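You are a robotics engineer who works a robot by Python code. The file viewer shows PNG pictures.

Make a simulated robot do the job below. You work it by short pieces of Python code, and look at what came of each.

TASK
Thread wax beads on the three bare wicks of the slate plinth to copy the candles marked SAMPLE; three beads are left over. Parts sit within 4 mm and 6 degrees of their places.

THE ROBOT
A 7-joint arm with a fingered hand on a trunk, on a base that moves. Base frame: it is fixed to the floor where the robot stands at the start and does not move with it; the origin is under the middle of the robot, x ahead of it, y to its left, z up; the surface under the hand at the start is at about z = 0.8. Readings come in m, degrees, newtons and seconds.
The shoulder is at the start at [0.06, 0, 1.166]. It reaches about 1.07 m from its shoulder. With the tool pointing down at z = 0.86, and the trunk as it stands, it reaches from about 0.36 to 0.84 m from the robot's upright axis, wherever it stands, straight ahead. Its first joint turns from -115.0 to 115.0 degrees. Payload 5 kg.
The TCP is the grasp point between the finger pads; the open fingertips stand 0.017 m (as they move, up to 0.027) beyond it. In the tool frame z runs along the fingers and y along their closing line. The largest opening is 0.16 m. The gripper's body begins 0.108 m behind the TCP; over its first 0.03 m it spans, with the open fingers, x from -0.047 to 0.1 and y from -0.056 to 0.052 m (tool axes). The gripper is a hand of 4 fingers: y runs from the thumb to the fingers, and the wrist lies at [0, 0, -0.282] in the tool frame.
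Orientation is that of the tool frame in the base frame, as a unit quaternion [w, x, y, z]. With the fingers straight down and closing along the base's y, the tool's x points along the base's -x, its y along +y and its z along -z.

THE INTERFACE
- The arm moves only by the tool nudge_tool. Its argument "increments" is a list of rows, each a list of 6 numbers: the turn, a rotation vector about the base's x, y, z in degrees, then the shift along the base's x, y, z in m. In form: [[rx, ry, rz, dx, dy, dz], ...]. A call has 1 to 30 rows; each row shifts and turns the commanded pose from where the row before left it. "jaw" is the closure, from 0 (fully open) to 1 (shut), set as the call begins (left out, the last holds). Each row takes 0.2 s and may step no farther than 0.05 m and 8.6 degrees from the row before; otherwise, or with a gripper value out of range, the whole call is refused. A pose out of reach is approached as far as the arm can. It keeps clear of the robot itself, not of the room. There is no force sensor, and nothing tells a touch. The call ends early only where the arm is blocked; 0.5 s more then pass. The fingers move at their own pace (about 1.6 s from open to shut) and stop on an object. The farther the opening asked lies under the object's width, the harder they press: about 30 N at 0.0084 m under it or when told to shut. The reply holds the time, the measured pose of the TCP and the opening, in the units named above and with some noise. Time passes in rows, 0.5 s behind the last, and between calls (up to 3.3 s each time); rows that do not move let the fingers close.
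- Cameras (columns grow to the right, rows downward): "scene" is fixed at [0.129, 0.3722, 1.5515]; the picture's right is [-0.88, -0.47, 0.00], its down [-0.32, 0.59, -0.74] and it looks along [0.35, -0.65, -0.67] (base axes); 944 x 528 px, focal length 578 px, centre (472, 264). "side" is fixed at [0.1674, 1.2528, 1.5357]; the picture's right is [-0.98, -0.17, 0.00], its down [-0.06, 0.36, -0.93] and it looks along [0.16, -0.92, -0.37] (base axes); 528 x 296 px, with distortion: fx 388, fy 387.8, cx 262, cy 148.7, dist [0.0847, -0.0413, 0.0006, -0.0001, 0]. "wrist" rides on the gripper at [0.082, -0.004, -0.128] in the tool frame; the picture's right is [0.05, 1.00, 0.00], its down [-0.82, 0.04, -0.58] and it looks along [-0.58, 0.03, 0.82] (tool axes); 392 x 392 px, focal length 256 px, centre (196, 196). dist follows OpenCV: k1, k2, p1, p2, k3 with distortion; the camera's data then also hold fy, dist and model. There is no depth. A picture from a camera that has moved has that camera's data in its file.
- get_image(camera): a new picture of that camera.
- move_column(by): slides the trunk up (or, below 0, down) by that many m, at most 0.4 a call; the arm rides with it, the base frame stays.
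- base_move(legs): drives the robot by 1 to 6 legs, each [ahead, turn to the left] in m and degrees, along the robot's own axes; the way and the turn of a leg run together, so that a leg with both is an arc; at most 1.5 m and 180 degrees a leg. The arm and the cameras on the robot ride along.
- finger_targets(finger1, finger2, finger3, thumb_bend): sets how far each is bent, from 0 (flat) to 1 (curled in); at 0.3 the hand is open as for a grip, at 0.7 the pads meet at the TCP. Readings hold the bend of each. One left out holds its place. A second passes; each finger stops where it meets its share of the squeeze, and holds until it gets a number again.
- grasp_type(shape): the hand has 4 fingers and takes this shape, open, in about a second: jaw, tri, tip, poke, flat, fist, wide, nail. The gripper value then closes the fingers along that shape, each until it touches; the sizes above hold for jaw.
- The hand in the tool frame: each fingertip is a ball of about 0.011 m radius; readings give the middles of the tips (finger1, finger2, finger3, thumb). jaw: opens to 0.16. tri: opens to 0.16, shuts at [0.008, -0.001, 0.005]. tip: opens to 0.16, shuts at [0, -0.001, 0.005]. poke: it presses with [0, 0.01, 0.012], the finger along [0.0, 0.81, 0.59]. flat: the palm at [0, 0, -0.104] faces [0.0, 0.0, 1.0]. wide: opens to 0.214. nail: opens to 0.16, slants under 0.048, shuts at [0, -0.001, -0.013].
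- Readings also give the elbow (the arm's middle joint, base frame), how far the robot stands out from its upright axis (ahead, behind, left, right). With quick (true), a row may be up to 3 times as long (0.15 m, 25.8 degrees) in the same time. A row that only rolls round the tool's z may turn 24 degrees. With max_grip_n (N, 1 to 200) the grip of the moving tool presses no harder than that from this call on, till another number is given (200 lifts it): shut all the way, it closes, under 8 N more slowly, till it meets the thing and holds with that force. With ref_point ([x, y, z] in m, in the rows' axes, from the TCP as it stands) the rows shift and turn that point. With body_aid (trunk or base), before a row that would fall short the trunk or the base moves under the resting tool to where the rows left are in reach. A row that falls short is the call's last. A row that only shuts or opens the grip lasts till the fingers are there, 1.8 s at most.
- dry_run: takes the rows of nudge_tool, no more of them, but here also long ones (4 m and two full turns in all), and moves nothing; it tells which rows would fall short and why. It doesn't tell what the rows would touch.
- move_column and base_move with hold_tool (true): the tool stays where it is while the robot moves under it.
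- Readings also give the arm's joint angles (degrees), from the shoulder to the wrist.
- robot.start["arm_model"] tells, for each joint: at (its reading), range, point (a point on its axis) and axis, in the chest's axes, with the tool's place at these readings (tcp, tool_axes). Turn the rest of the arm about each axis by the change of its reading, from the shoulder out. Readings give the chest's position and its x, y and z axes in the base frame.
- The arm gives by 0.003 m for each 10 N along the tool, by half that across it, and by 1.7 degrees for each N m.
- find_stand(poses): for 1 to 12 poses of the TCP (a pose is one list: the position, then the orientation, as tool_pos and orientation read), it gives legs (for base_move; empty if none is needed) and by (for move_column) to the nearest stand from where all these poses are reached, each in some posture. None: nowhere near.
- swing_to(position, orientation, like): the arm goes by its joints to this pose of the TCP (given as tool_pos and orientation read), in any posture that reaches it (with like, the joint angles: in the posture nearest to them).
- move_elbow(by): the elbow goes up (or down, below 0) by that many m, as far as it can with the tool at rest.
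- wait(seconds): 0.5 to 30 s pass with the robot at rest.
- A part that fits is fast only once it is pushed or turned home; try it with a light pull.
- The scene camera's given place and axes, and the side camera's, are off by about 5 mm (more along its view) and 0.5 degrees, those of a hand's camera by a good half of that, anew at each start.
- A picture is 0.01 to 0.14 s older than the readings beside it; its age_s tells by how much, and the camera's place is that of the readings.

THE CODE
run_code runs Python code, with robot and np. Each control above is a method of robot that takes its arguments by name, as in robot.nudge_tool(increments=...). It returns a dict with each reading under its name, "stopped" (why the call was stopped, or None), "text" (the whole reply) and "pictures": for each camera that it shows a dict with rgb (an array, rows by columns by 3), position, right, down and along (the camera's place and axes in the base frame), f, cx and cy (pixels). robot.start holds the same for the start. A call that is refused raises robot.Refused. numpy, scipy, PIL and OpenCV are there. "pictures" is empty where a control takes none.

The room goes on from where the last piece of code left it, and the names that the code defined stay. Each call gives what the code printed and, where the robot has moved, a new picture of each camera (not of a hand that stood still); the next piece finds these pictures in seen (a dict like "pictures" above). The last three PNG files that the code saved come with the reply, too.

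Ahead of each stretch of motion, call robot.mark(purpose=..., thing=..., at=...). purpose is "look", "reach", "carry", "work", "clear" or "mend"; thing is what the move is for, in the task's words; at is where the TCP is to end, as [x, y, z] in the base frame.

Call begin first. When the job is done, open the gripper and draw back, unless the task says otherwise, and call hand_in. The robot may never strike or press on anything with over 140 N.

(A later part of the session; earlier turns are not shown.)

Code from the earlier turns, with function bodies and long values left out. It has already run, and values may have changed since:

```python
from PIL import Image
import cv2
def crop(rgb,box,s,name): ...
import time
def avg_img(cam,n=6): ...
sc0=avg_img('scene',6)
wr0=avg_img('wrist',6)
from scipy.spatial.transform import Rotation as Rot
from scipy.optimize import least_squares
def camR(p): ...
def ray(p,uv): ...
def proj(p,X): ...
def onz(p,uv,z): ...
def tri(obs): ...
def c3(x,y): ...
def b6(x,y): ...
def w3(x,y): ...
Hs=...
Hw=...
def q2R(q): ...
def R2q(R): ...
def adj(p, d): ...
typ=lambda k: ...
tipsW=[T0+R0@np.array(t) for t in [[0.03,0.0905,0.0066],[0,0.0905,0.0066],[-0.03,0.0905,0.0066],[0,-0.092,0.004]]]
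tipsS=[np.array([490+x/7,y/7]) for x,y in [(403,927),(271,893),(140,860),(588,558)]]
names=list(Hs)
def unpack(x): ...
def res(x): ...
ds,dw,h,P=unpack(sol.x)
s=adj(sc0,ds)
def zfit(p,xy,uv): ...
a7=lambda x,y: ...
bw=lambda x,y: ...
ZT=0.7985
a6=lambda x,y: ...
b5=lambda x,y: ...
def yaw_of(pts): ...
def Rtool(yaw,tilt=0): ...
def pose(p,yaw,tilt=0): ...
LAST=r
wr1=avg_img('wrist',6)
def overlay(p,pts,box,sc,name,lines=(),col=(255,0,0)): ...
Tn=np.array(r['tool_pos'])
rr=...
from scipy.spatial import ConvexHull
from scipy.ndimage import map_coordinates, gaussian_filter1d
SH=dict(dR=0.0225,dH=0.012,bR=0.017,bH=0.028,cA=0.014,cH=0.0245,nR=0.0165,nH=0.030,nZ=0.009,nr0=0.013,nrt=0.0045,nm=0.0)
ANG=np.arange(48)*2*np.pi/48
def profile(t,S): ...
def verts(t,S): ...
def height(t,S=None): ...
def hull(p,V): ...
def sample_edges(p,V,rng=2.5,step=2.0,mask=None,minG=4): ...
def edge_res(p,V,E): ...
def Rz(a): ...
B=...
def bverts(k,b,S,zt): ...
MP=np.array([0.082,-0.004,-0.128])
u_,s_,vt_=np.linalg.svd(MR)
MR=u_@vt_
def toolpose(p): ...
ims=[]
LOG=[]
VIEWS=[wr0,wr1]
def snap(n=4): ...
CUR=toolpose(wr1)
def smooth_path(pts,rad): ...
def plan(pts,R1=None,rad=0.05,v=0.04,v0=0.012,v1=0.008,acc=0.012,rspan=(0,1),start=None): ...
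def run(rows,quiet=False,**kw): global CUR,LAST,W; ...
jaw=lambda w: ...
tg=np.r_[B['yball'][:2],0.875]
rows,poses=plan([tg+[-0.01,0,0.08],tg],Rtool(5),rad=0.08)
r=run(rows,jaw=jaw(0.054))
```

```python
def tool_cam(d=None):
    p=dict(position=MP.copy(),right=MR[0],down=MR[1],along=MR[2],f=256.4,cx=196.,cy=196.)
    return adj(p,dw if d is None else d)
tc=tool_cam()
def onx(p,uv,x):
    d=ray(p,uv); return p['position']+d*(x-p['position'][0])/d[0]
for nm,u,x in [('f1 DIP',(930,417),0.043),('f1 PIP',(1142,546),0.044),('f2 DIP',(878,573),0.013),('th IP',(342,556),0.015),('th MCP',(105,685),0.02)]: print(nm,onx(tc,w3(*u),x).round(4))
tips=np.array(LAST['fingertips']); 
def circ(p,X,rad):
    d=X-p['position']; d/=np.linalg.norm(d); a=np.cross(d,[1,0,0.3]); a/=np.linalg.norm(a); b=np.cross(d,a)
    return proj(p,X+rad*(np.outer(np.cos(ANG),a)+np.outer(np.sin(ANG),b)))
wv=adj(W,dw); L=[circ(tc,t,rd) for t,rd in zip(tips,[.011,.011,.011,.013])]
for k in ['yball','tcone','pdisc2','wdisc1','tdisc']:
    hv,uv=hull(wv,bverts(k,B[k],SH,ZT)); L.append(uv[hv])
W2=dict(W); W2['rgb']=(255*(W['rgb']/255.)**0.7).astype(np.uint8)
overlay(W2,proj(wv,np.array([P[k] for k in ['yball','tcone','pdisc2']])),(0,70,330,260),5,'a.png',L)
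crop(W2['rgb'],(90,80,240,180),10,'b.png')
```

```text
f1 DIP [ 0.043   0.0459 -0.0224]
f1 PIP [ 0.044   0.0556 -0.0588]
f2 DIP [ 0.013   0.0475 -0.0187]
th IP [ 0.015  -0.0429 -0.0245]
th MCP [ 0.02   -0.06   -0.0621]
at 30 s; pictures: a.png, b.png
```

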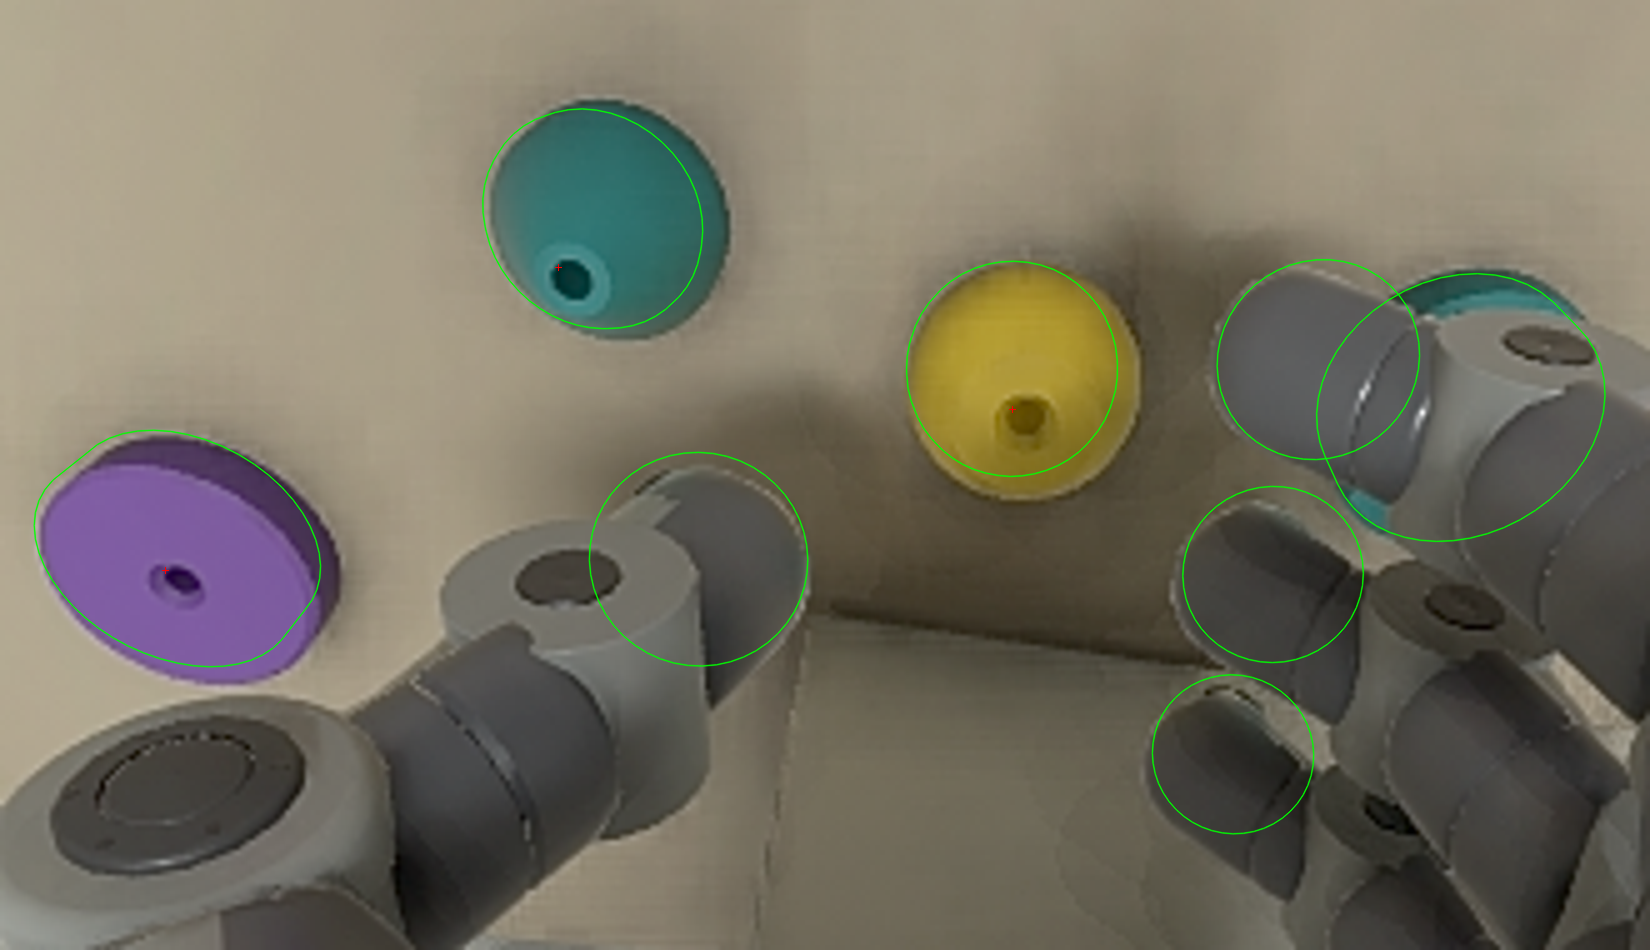

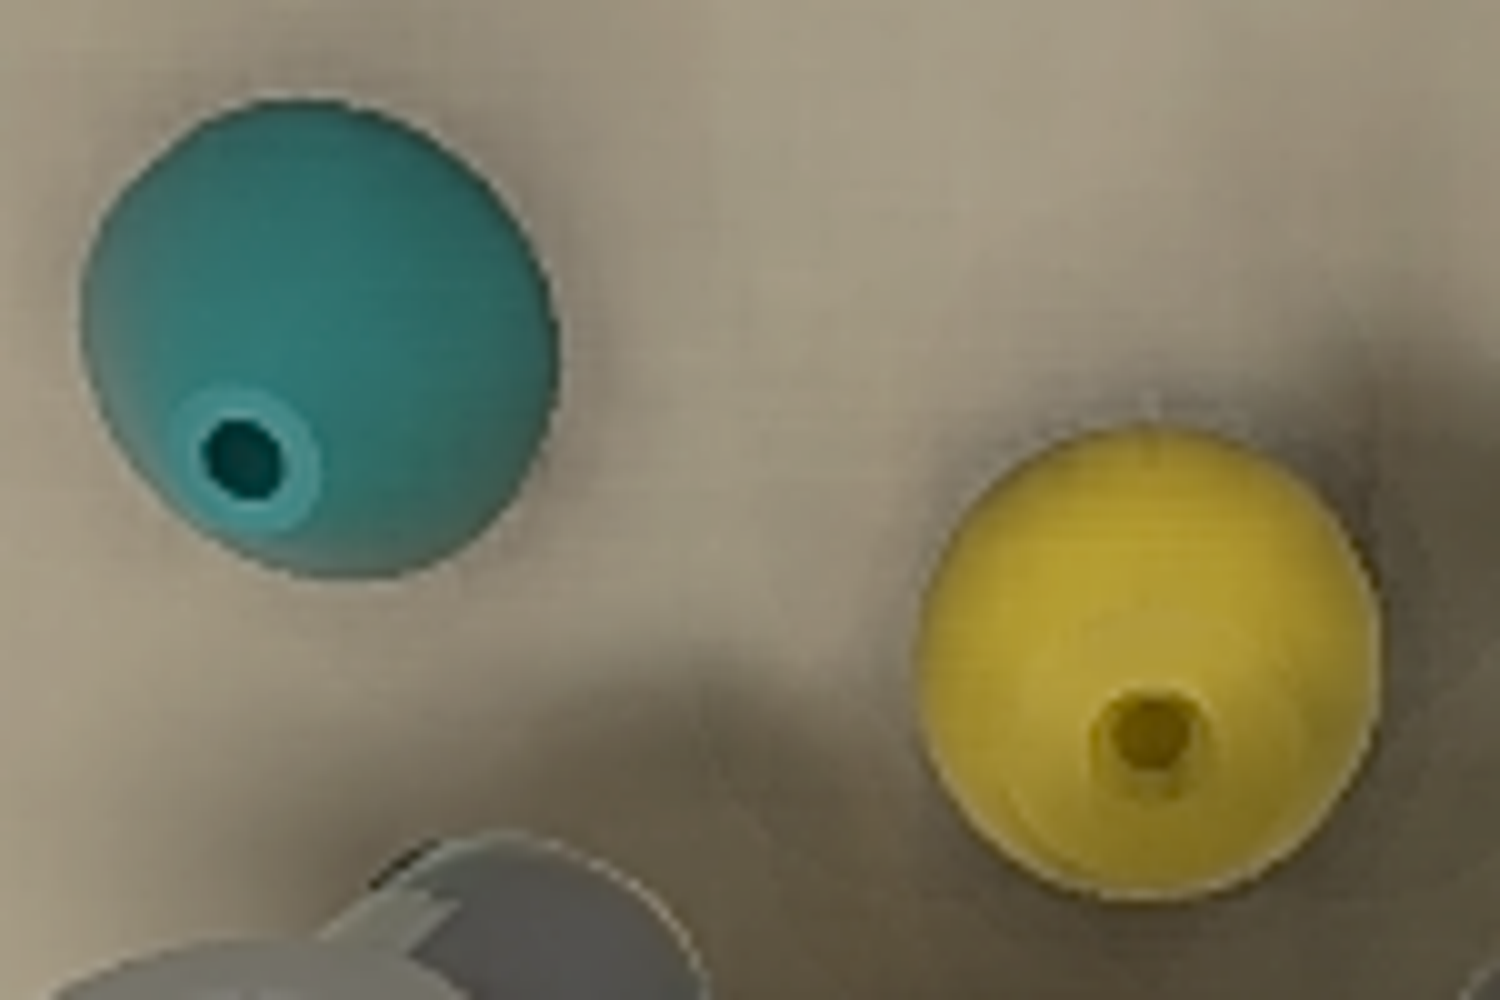

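```python
SH.update(dR=0.0235,dH=0.013,bR=0.0185,bH=0.029,cA=0.0145,cH=0.026,nR=0.0185,nH=0.031,nZ=0.008,nr0=0.015,nrt=0.0055)
# hand model: capsules in the tool frame
def hand_caps(w):
    yf=w/2+0.0105; d=yf-0.0342; C=[]
    for x in(0.03,0,-0.03):
        t=(x,yf,0.006); a=(x,0.047+0.9*d,-0.021); b=(x,0.058+0.55*d,-0.056); c=(x,0.045,-0.105)
        C+=[(t,a,0.011),(a,b,0.0125),(b,c,0.0135),((x-0.004,*a[1:]),(x+0.004,*a[1:]),0.013),((x-0.003,*b[1:]),(x+0.003,*b[1:]),0.0155)]
    t=(0,-yf-0.002,0.004); a=(0,-0.0445-0.9*d,-0.022); b=(0,-0.0645-0.55*d,-0.057); c=(0,-0.04,-0.115)
    C+=[(t,a,0.013),(a,b,0.014),(b,c,0.017),((-0.003,*a[1:]),(0.003,*a[1:]),0.0145),((-0.003,*b[1:]),(0.003,*b[1:]),0.0185)]
    return C
def hand_mask(w,grow=0.002):
    m=np.zeros((392,392),np.uint8); t=tool_cam()
    for a,b,rd in hand_caps(w):
        for f in np.linspace(0,1,8):
            X=np.array(a)*(1-f)+np.array(b)*f
            if (X-t['position'])@t['along']>0.035: cv2.fillConvexPoly(m,circ(t,X,rd+grow).astype(np.int32),1)
    m[352:]=1
    return m>0
m0=np.zeros((392,392),bool); m0[150:,:76]=1; m0[122:,335:]=1; m0[170:,315:]=1; m0[205:]=1
wr0['mask']=m0; wr1['mask']=m0; W['mask']=hand_mask(0.0486)
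for v in VIEWS: v['beads']=list(B)
sc0['beads']=list(B); sc0['mask']=None
# point features: name -> {view index: uv}; -1 = scene
PF={k:{-1:Hs[k]} for k in names}
for k in Hw: PF[k][0]=Hw[k]
g5=lambda x,y: np.array([x/5,70+y/5])
PF['tcone'][2]=np.array([90+24.3,80+46.0]); PF['yball'][2]=np.array([90+115.1,80+74.5]); PF['pdisc2'][2]=g5(177,586)
PF['wCt'][1]=np.array([1297/4,540/4])
EXTRA={k:P[k].copy() for k in names if not typ(k)}
TIPOBS=[(tips[0],circ(tc,tips[0],0).mean(0)+[-1.0,1.2]),(tips[1],circ(tc,tips[1],0).mean(0)+[-2,2.4]),(tips[2],circ(tc,tips[2],0).mean(0)+[-1.4,2.8]),(tips[3],circ(tc,tips[3],0).mean(0)+[.4,2.0])]
SCTIP=[(a+np.array([0.0012,0,-0.0007]),b) for a,b in zip(tipsW,tipsS)]
ZP=0.813
def BA(iters=3,rngs=(3,2,1.5),verbose=True):
    global ds,dw,ZT,ZP,s
    sk=list(SH); bk=list(B); ek=list(EXTRA); S00=np.array([SH[k] for k in sk])
    def up(x):
        i=14; S=dict(zip(sk,x[i:i+len(sk)])); i+=len(sk); b={k:x[i+3*j:i+3*j+3]*[1,1,1000] for j,k in enumerate(bk)}; i+=3*len(bk); e={k:x[i+3*j:i+3*j+3] for j,k in enumerate(ek)}
        return x[:6],x[6:12],x[12],x[13],S,b,e
    x=np.r_[ds,dw,ZT,ZP,S00,np.concatenate([B[k]/[1,1,1000] for k in bk]),np.concatenate([EXTRA[k] for k in ek])]
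    for it in range(iters):
        a,b_,zt,zp,S,b,e=up(x); ED=[]
        for vi,v in [(-1,sc0)]+list(enumerate(VIEWS)):
            c=adj(v,a if vi<0 else b_)
            for k in v['beads']:
                V=bverts(k,b[k],S,zt)
                if np.min((V-c['position'])@c['along'])<0.05: continue
                E=sample_edges(c,V,rngs[min(it,len(rngs)-1)]*(1 if vi>=2 else 0.7),mask=v['mask'],step=3)
                if len(E)>8: ED.append((vi,k,E))
        def res(x):
            a,b_,zt,zp,S,b,e=up(x); cams={-1:adj(sc0,a)}; cams.update({i:adj(v,b_) for i,v in enumerate(VIEWS)})
            VT={t:verts(t,S) for t in('disc','ball','cone','cube')}; VV={}
            r=[a[:3]/np.radians(0.4),a[3:]/np.array([.004,.004,.007]),b_[:3]/np.radians(0.3),b_[3:]/.003,(np.array([S[k] for k in sk])-S00)/0.002]
            for vi,k,E in ED:
                if k not in VV:
                    cs,sn=np.cos(np.radians(b[k][2])),np.sin(np.radians(b[k][2])); VV[k]=VT[typ(k)]@np.array([[cs,sn,0],[-sn,cs,0],[0,0,1]])+[b[k][0],b[k][1],zt]
                r.append(edge_res(cams[vi],VV[k],E)*E[:,7]/(1.5 if vi<0 else 0.6))
            r.append(np.array([b[k][2]-B[k][2] for k in bk])/np.array([10 if typ(k)=='cube' else .01 for k in bk]))
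            for k,o in PF.items():
                X=np.r_[b[k][:2],zt+height(typ(k),S)-(0 if typ(k)=='cone' else 0.0006)] if k in b else e[k]
                for vi,uv in o.items(): r.append((proj(cams[vi],X)-uv)/0.3)
                if k in e:
                    if k[:2]=='pl' or k[-1]=='b': r.append([(X[2]-zp)/0.0003])
                    else: r.append((X[:2]-e[k[:-1]+'b'][:2])/0.0005)
            t=tool_cam(b_)
            for X,uv in TIPOBS: r.append((proj(t,X)-uv)/1.0)
            for X,uv in SCTIP: r.append((proj(cams[-1],X)-uv)/0.8)
            return np.concatenate(r)
        sol=least_squares(res,x,x_scale=0.001,loss='soft_l1',max_nfev=8); x=sol.x
    ds,dw,ZT,ZP,S,b,e=up(x); SH.update(S); B.update(b); EXTRA.update(e); s=adj(sc0,ds)
    if verbose:
        print('cost',sol.cost,len(sol.fun),'ds',np.degrees(ds[:3]).round(2),(ds[3:]*1e3).round(1),'dw',np.degrees(dw[:3]).round(2),(dw[3:]*1e3).round(1),'ZT',round(ZT,4),'ZP',round(ZP,4))
        print({k:round(float(v)*1e3,1) for k,v in SH.items()}); print({k:v.round(4).tolist() for k,v in EXTRA.items()})
t0=time.time(); BA(4,(4,3,2,1.5)); print(time.time()-t0)
print({k:v.round(4).tolist() for k,v in B.items()})
tc=tool_cam(); wv=adj(W,dw); L=[circ(tc,t,rd) for t,rd in zip(tips,[.011,.011,.011,.013])]
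for k in ['yball','tcone','pdisc2','wdisc1','tdisc']:
    hv,uv=hull(wv,bverts(k,B[k],SH,ZT)); L.append(uv[hv])
overlay(W2,proj(wv,np.array([np.r_[B[k][:2],ZT+height(typ(k))] for k in ['yball','tcone','pdisc2']])),(0,70,330,260),5,'a.png',L)
im=W2['rgb'].copy(); im[W['mask'],0]+=50; crop(im,(0,0,392,392),2,'b.png')
```

```text
cost 203.64179984086758 1526 ds [ 0.09 -0.17 -0.6 ] [-0.5 -1.4  3.6] dw [-0.04 -0.19 -0.32] [-1.4 -3.1 -3.4] ZT 0.7997 ZP 0.8157
{'dR': 23.5, 'dH': 13.2, 'bR': 18.5, 'bH': 30.0, 'cA': 14.7, 'cH': 25.9, 'nR': 17.8, 'nH': 30.8, 'nZ': 5.4, 'nr0': 16.9, 'nrt': 2.9, 'nm': 1.0}
{'wCb': [0.446, -0.286, 0.8157], 'wCt': [0.446, -0.2863, 0.9713], 'wBb': [0.4498, -0.1986, 0.8156], 'wBt': [0.4498, -0.1986, 1.0121], 'wAb': [0.4532, -0.1101, 0.8159], 'wAt': [0.4531, -0.1102, 0.9736], 'pl1': [0.4851, -0.3329, 0.8157], 'pl2': [0.4021, -0.3312, 0.8155], 'pl3': [0.4127, -0.0628, 0.8157], 'pl4': [0.4952, -0.0654, 0.8157]}
12.818131446838379
{'pcone': [0.5816, -0.7427, 0.0], 'pball': [0.4762, -0.7374, -0.0], 'ydisc': [0.3642, -0.7273, 0.0], 'pdisc2': [0.5869, -0.6108, -0.0], 'wball': [0.4441, -0.6263, -0.0], 'kcube': [0.3627, -0.6216, -30.4626], 'tcone': [0.512, -0.5333, 0.0], 'pdisc1': [0.4091, -0.5266, -0.0], 'yball': [0.5253, -0.4664, -0.0], 'tdisc': [0.5246, -0.3897, 0.0], 'wdisc1': [0.4095, -0.415, -0.0], 'wcube': [0.5327, -0.3052, -32.452], 'kball1': [0.5477, -0.2414, 0.0], 'pcube': [0.3649, -0.3161, 5.6524], 'ycube': [0.3652, -0.1217, -3.8724], 'tball': [0.5893, -0.1489, -0.0], 'wdisc2': [0.6361, -0.0689, 0.0], 'wcone': [0.5475, -0.0696, 0.0], 'tcube': [0.6561, 0.0265, -9.8868], 'ycone': [0.571, 0.0132, 0.0], 'kcone': [0.5667, 0.077, 0.0], 'kdisc': [0.4795, 0.0518, -0.0], 'kball2': [0.3892, 0.0583, -0.0]}
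at 30 s; pictures: a.png, b.png
```

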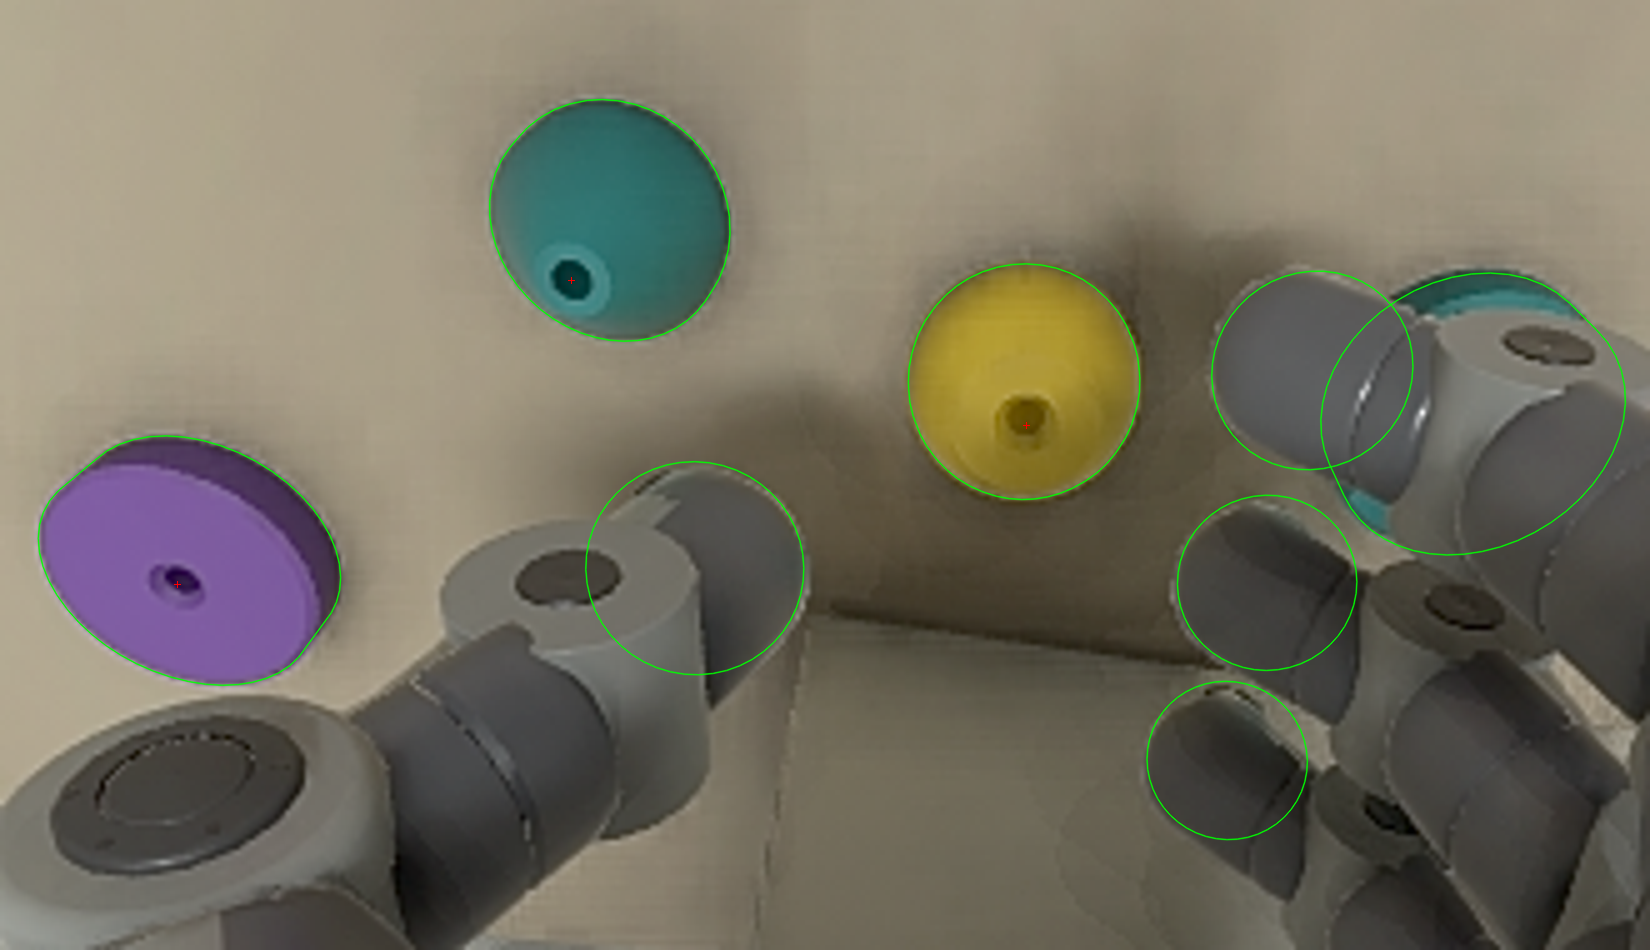

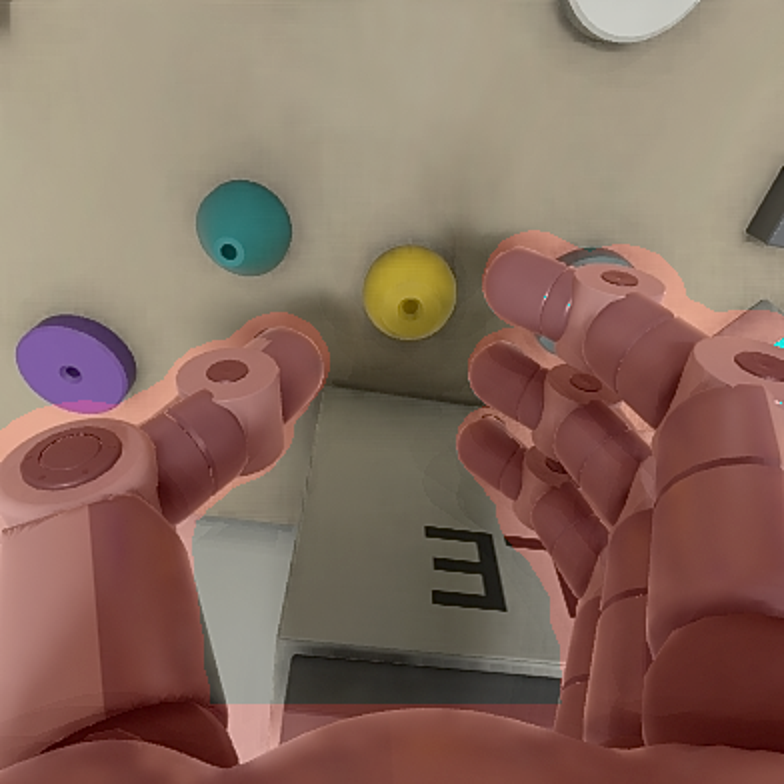

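```python
jaw=lambda w: float(np.clip((0.16-w)/0.168,0,1))
tg=np.r_[B['yball'][:2],ZT+0.0198]+Rtool(5)@np.array([0,0.0006,0])
rows,_=plan([tg+[0,0,0.03],tg],Rtool(5),rad=0.015,v=0.02,v0=0.01,v1=0.005,acc=0.006)
print(rows.round(4))
r=run(rows); VIEWS.append(W); W['mask']=hand_mask(0.0486); W['beads']=list(B); Wg=W
def show_table(W,ks,name,box=(60,90,330,290),sc=5):
    wv=adj(W,dw); L=[]
    for k in ks:
        hv,uv=hull(wv,bverts(k,B[k],SH,ZT)); L.append(uv[hv])
    W2=dict(W); W2['rgb']=(255*(W['rgb']/255.)**0.7).astype(np.uint8)
    overlay(W2,proj(wv,np.array([np.r_[B[k][:2],ZT+height(typ(k))] for k in ks])),box,sc,name,L)
show_table(W,['yball','tcone'],'a.png')
```

```text
[[-0.0112  0.0017 -0.0218 -0.0002  0.002  -0.0095]
 [-0.0277  0.0041 -0.0537 -0.0003  0.0026 -0.0154]
 [-0.0317  0.0047 -0.0616 -0.0001  0.001  -0.0165]
 [-0.0158  0.0023 -0.0307 -0.      0.     -0.0107]
 [-0.0048  0.0007 -0.0093  0.      0.     -0.0049]]
t 31.4 tcp [ 0.5253 -0.4643  0.8179] err mm [ 0.1  1.4 -1.6] eul [0.25 0.07 4.57] w 0.0534 q [36.5, 51.2, 34.5, 102.5, -55.0, 47.1, -104.8] 
 tips [[0.0298, 0.0371, 0.0066], [-0.0004, 0.0368, 0.0072], [-0.0305, 0.0374, 0.007], [-0.0001, -0.0397, 0.0042]]
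at 31 s; pictures: scene, wrist, side, a.png
```

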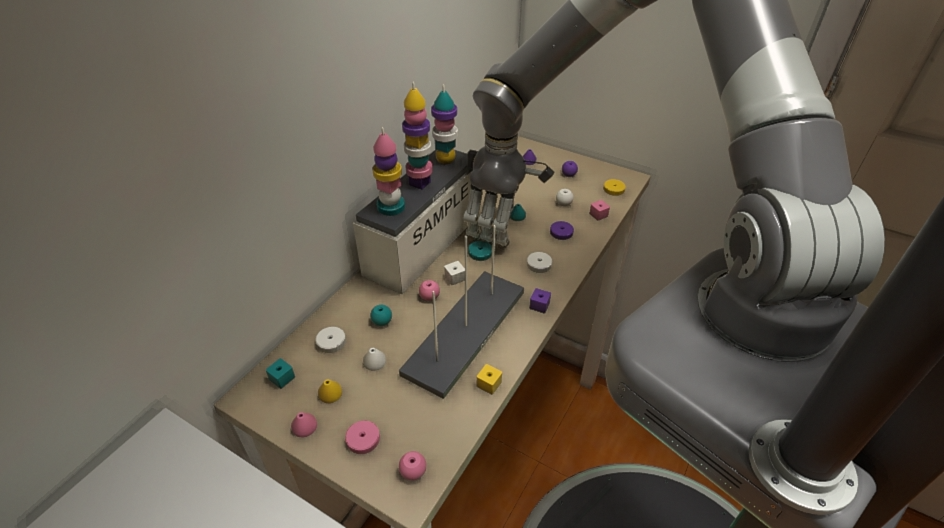

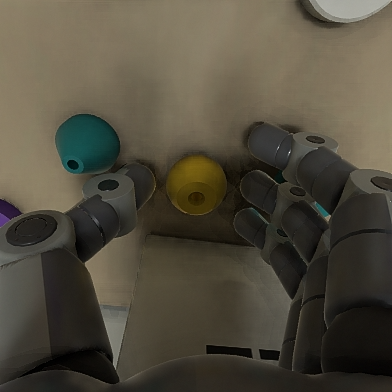

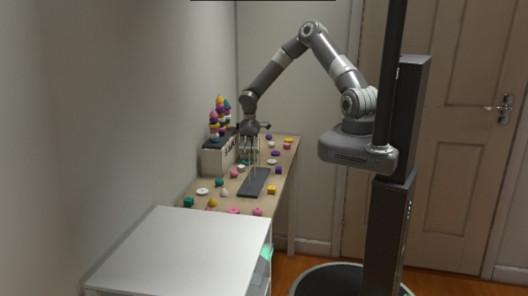

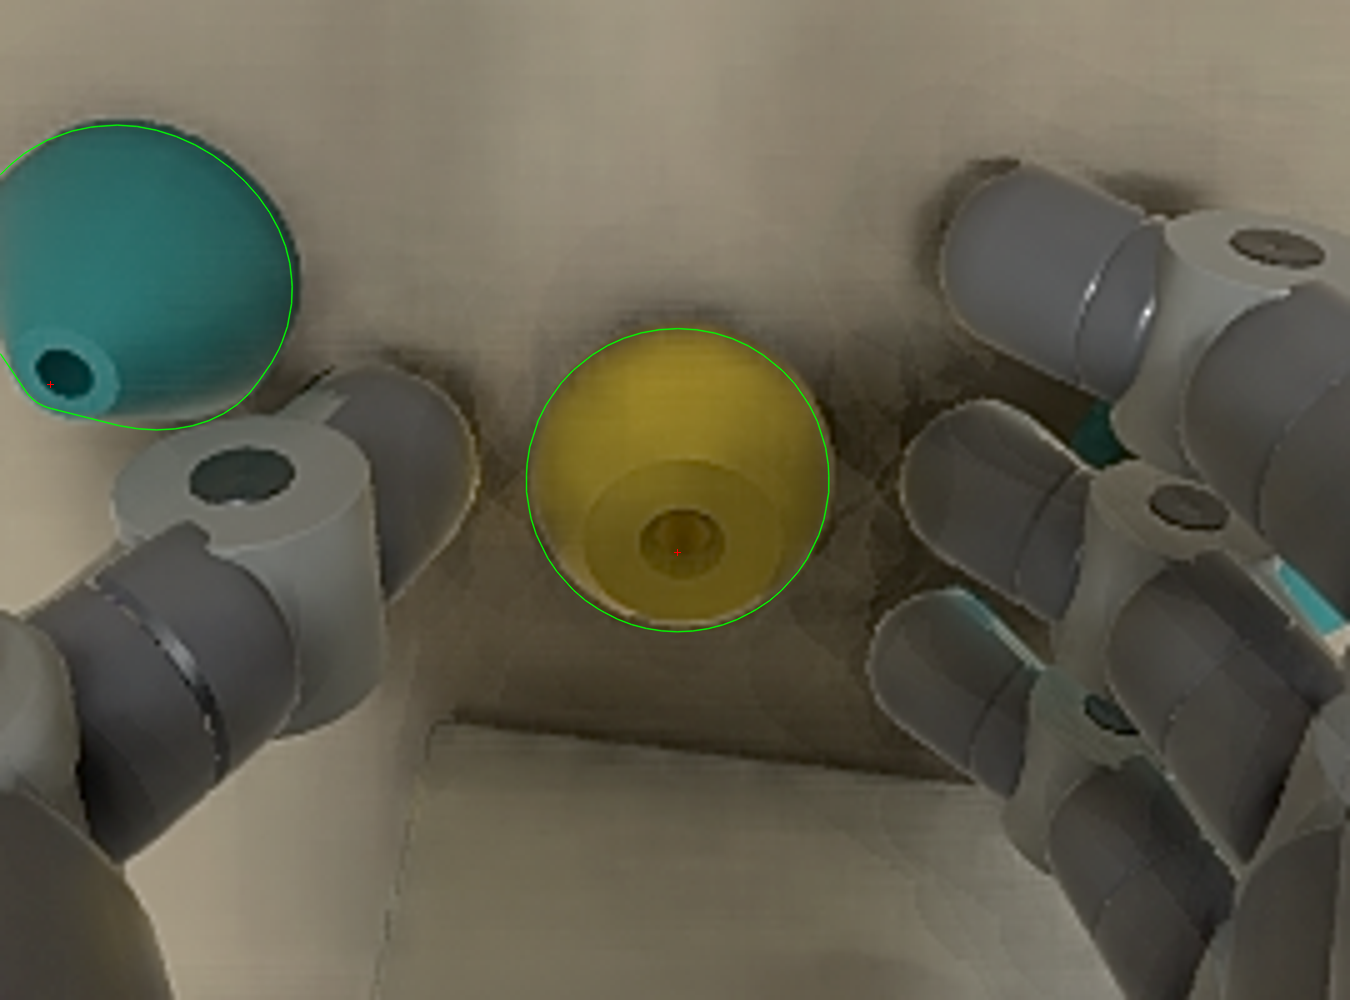

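```python
jaw=lambda w: float(np.clip(1-w/0.16,0,1))
r=run(np.zeros((1,6)),jaw=jaw(0.029),max_grip_n=6); print(r['text'])
show_table(W,['yball','tcone'],'a.png')
```

```text
t 32.5 tcp [ 0.5254 -0.4643  0.8181] err mm [0.1 0.1 0.1] eul [0.23 0.04 4.57] w 0.033 q [36.5, 51.2, 34.6, 102.5, -55.0, 47.0, -104.8] 
 tips [[0.0299, 0.025, 0.0069], [0.0001, 0.0287, 0.0057], [-0.03, 0.0248, 0.0057], [0.0002, -0.0277, 0.0034]]
time: 32.5
tool_pos: [0.5239, -0.463, 0.8201]
orientation: [-0.001, -0.04, 0.999, 0.002]
gripper_width: 0.033
shape: jaw
bend: [0.63, 0.61, 0.63, 0.62]
fingertips: [[0.0299, 0.025, 0.0069], [0.0001, 0.0287, 0.0057], [-0.03, 0.0248, 0.0057], [0.0002, -0.0277, 0.0034]]
joint angles: [36.5, 51.2, 34.6, 102.5, -55.0, 47.0, -104.8]
elbow: [0.2469, -0.448, 1.381]
joints allow a turn about the tool's z of: [360.0, -70.0]
trunk travel left (down, up): [-0.775, 0.215]
robot x, y, heading: [-0.0051, -0.1739, -20.1]
stands out: [0.661, 0.302, 0.345, 0.345]
chest position: [-0.0055, -0.1733, 1.1654]
chest axes: [[0.9398, -0.3417, -0.0001], [0.3417, 0.9398, 0.0], [0.0001, -0.0001, 1.0]]
at 33 s; pictures: scene, wrist, side, a.png
```

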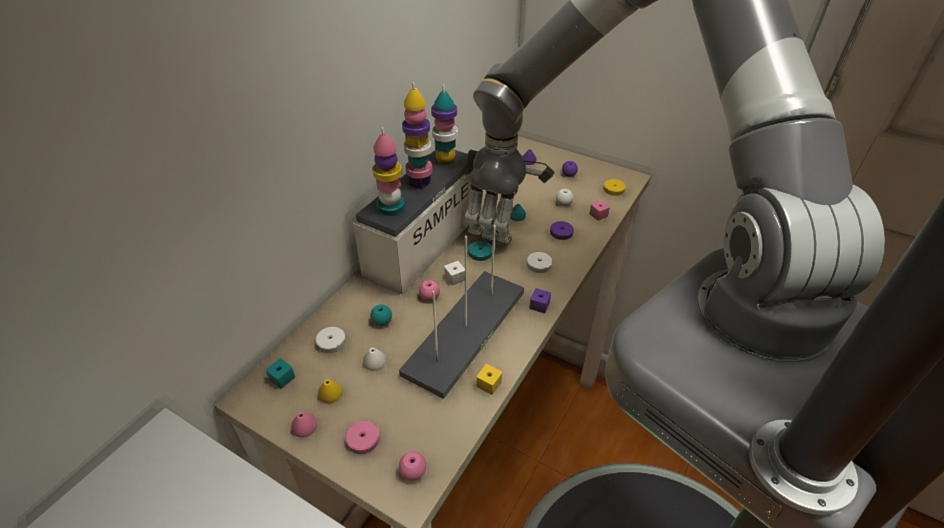

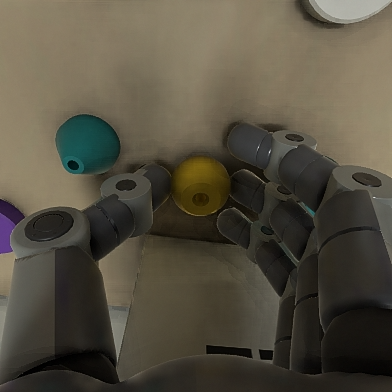

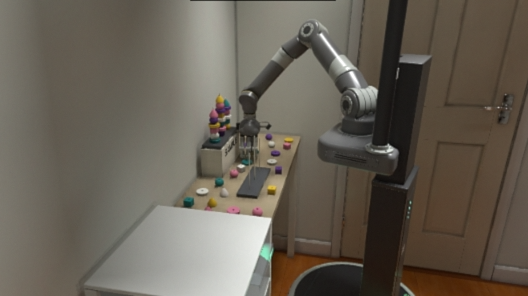

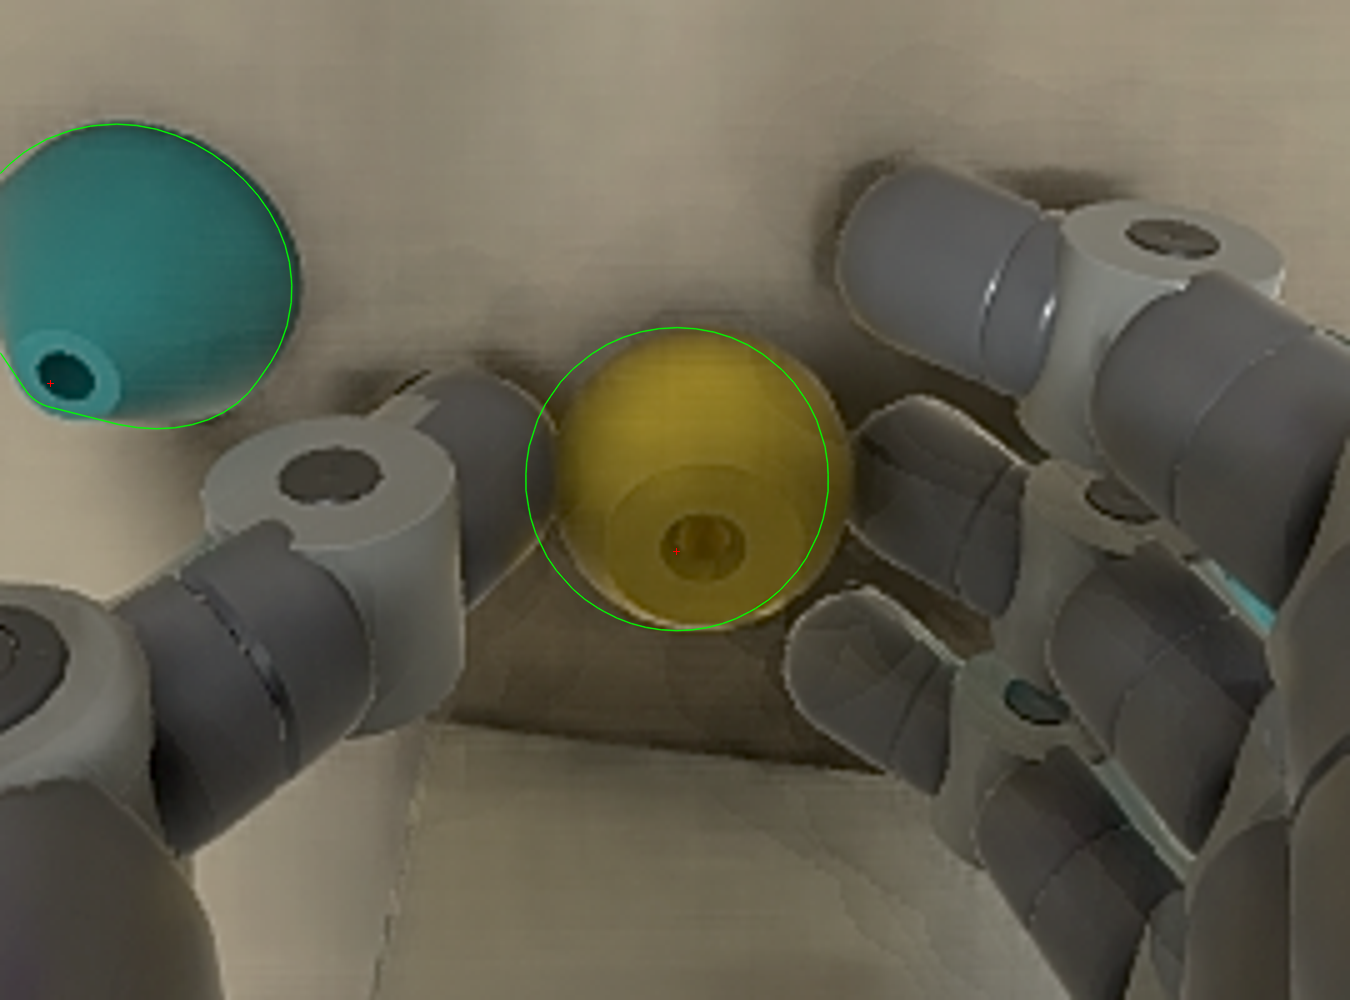

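```python
W['mask']=hand_mask(0.033); W['beads']=['tcone','wdisc1','pdisc2']; VIEWS.append(W); Wheld=W
Wg['mask']=hand_mask(0.0534)
VIEWS[2]['loose']=0.001; VIEWS[3]['loose']=0.0004
SH.update(hR=0.0049,nh=0.003,nrt=0.0055,nH=0.0295,bH=0.029)
def ring(rd,z): return np.c_[rd*np.cos(ANG),rd*np.sin(ANG),np.full(48,z)]
def parts(t,S):
    H=height(t,S); o={'sil':verts(t,S),'hole':ring(S['nh'] if t=='cone' else S['hR'],H)}
    if t=='ball': o['top']=ring(np.sqrt(max(S['bR']**2-H*H/4,1e-6)),H)
    if t=='cone': o['top']=ring(S['nrt'],H)
    if t=='disc': o['top']=ring(S['dR']-0.0004,H-0.0004)
    if t=='cube': a=S['cA']-0.0004; o['top']=np.array([(a,a,H-.0004),(-a,a,H-.0004),(-a,-a,H-.0004),(a,-a,H-.0004)])
    return o
def BA(iters=3,rngs=(3,2,1.5),verbose=True):
    global ds,dw,ZT,ZP,s,tc
    sk=list(SH); bk=list(B); ek=list(EXTRA); S00=np.array([SH[k] for k in sk]); lv=[i for i,v in enumerate(VIEWS) if v.get('loose')]
    def up(x):
        i=14; S=dict(zip(sk,x[i:i+len(sk)])); i+=len(sk); b={k:x[i+3*j:i+3*j+3]*[1,1,1000] for j,k in enumerate(bk)}; i+=3*len(bk); e={k:x[i+3*j:i+3*j+3] for j,k in enumerate(ek)}; i+=3*len(ek)
        lo={k:x[i+6*j:i+6*j+6] for j,k in enumerate(lv)}
        cams={-1:adj(sc0,x[:6])}; cams.update({i:adj(v,x[6:12]+lo.get(i,0)) for i,v in enumerate(VIEWS)})
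        return x[:6],x[6:12],x[12],x[13],S,b,e,lo,cams
    x=np.r_[ds,dw,ZT,ZP,S00,np.concatenate([B[k]/[1,1,1000] for k in bk]),np.concatenate([EXTRA[k] for k in ek]),np.zeros(6*len(lv))]
    def place(V,b,zt):
        cs,sn=np.cos(np.radians(b[2])),np.sin(np.radians(b[2])); return V@np.array([[cs,sn,0],[-sn,cs,0],[0,0,1]])+[b[0],b[1],zt]
    for it in range(iters):
        a,b_,zt,zp,S,b,e,lo,cams=up(x); ED=[]; rg=rngs[min(it,len(rngs)-1)]
        for vi,v in [(-1,sc0)]+list(enumerate(VIEWS)):
            c=cams[vi]
            for k in v['beads']:
                for pn,V in parts(typ(k),S).items():
                    V=place(V,b[k],zt); dist=np.min((V-c['position'])@c['along'])
                    if dist<0.05: continue
                    if pn!='sil' and (vi<0 or dist>0.23 or it==0): continue
                    E=sample_edges(c,V,rg*(1 if vi>=2 else 0.7) if pn=='sil' else min(rg,1.3),mask=v['mask'],step=3,minG=4 if pn=='sil' else 2)
                    if len(E)>8: ED.append((vi,k,pn,E))
        def res(x):
            a,b_,zt,zp,S,b,e,lo,cams=up(x); VT={t:parts(t,S) for t in('disc','ball','cone','cube')}; VV={}
            r=[a[:3]/np.radians(0.4),a[3:]/np.array([.004,.004,.007]),b_[:3]/np.radians(0.3),b_[3:]/.003,(np.array([S[k] for k in sk])-S00)/0.001]
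            for i in lv: r.append(lo[i]/VIEWS[i]['loose']/[2,2,2,1,1,1])
            for vi,k,pn,E in ED:
                if (k,pn) not in VV: VV[k,pn]=place(VT[typ(k)][pn],b[k],zt)
                r.append(edge_res(cams[vi],VV[k,pn],E)*np.sqrt(E[:,7])/(1.5 if vi<0 else 0.6))
            r.append(np.array([b[k][2]-B[k][2] for k in bk])/np.array([10 if typ(k)=='cube' else .01 for k in bk]))
            for k,o in PF.items():
                X=np.r_[b[k][:2],zt+height(typ(k),S)-(0 if typ(k)=='cone' else 0.0006)] if k in b else e[k]
                for vi,uv in o.items(): r.append((proj(cams[vi],X)-uv)/0.3)
                if k in e:
                    if k[:2]=='pl' or k[-1]=='b': r.append([(X[2]-zp)/0.0003])
                    else: r.append((X[:2]-e[k[:-1]+'b'][:2])/0.0005)
            t=tool_cam(b_)
            for X,uv in TIPOBS: r.append((proj(t,X)-uv)/1.0)
            for X,uv in SCTIP: r.append((proj(cams[-1],X)-uv)/0.8)
            return np.concatenate(r)
        sol=least_squares(res,x,x_scale=0.001,loss='soft_l1',max_nfev=6); x=sol.x
    ds,dw,ZT,ZP,S,b,e,lo,cams=up(x); SH.update(S); B.update(b); EXTRA.update(e); s=adj(sc0,ds); tc=tool_cam()
    if verbose:
        print('cost',round(sol.cost),len(sol.fun),'ds',np.degrees(ds[:3]).round(2),(ds[3:]*1e3).round(1),'dw',np.degrees(dw[:3]).round(2),(dw[3:]*1e3).round(1),'ZT',round(ZT,4),'ZP',round(ZP,4))
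        print({k:round(float(v)*1e3,1) for k,v in SH.items()}); print({k:v.round(4).tolist() for k,v in EXTRA.items() if k[0]=='w'}); print({k:(v*1e3).round(1).tolist() for k,v in lo.items()})
PF['tcone'][4]=np.array([60+66/5,90+376/5]); PF['yball'][3]=np.array([60+682/5,90+541/5])
BA(4,(3,2,1.5,1.2))
# bead frame in the tool: origin at the bead's middle
FLIP=np.diag([-1.,1,-1])
def held_parts(t,x,base=FLIP):
    R=Rot.from_rotvec(x[3:6]).as_matrix()@base; H=height(t)
    return {k:(V-[0,0,H/2])@R.T+x[:3] for k,V in parts(t,SH).items()},R
def fit_held(W,t,x0,w,zs=0.001,name='b.png',rngs=(6,4,2.5,1.5,1.2,1.2),ts=4):
    c=dict(tc); c['rgb']=W['rgb']; m=hand_mask(w,0.0008); x=np.array(x0,float); x00=x.copy()
    for it,rg in enumerate(rngs):
        VV,_=held_parts(t,x); ED=[]
        for pn,V in VV.items():
            if pn!='sil' and it<2: continue
            E=sample_edges(c,V,rg if pn=='sil' else min(rg,2),mask=m,step=2,minG=3 if pn=='sil' else 1.5)
            if len(E)>5: ED.append((pn,E))
        def res(x):
            VV,_=held_parts(t,x)
            return np.concatenate([edge_res(c,VV[pn],E)*np.sqrt(E[:,7])/0.5 for pn,E in ED]+[(x-x00)/[.003,.003,zs,np.radians(ts if it>1 else .3),np.radians(ts if it>1 else .3),np.radians(5 if t=='cube' else 0.01)]])
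        sol=least_squares(res,x,x_scale=[.001]*3+[.03]*3,loss='cauchy'); x=sol.x
    VV,R=held_parts(t,x); L=[]
    for V in VV.values(): hv,uv=hull(c,V); L.append(uv[hv])
    c['rgb']=(255*(W['rgb']/255.)**0.65).astype(np.uint8)
    im=overlay(c,np.vstack([E[:,5:7] for _,E in ED])[::2],(140,115,260,245),6,None,L); im2=overlay(c,[],(140,115,260,245),6,None)
    Image.fromarray(np.hstack([im,im2])).save(name)
    print('held',t,'mid mm',(x[:3]*1e3).round(2),'rot deg',np.degrees(x[3:]).round(1),'rms',np.sqrt(np.mean(sol.fun**2)).round(2),len(sol.fun))
    return x
xh=fit_held(Wheld,'ball',[0,0.001,CUR[0][2]-ZT-SH['bH']/2,0,0,0],0.033,zs=0.0005)
print(CUR[0][2]-ZT-SH['bH']/2)
show_table(Wg,['yball','tcone'],'a.png')
```

```text
cost 258 2040 ds [ 0.06 -0.2  -0.71] [ 0.3 -1.1  1.7] dw [ 0.01 -0.03 -0.36] [-2.  -2.9 -4.3] ZT 0.7998 ZP 0.8156
{'dR': 23.6, 'dH': 13.3, 'bR': 18.7, 'bH': 29.3, 'cA': 14.8, 'cH': 25.8, 'nR': 17.8, 'nH': 28.8, 'nZ': 3.1, 'nr0': 17.7, 'nrt': 5.4, 'nm': 1.3, 'hR': 4.8, 'nh': 2.9}
{'wCb': [0.4454, -0.2853, 0.8157], 'wCt': [0.4454, -0.2856, 0.9714], 'wBb': [0.4489, -0.1976, 0.8155], 'wBt': [0.4489, -0.1976, 1.0125], 'wAb': [0.4521, -0.1089, 0.8159], 'wAt': [0.452, -0.109, 0.974]}
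{2: [-0.2, -5.5, 2.6, 1.8, -0.2, 0.6], 3: [-0.1, 0.3, -0.9, 0.2, 0.3, -0.2]}
held ball mid mm [0.46 0.74 3.24] rot deg [ 0.4 -0.2  0. ] rms 0.64 151
0.003624650613042537
at 33 s; pictures: b.png, a.png
```

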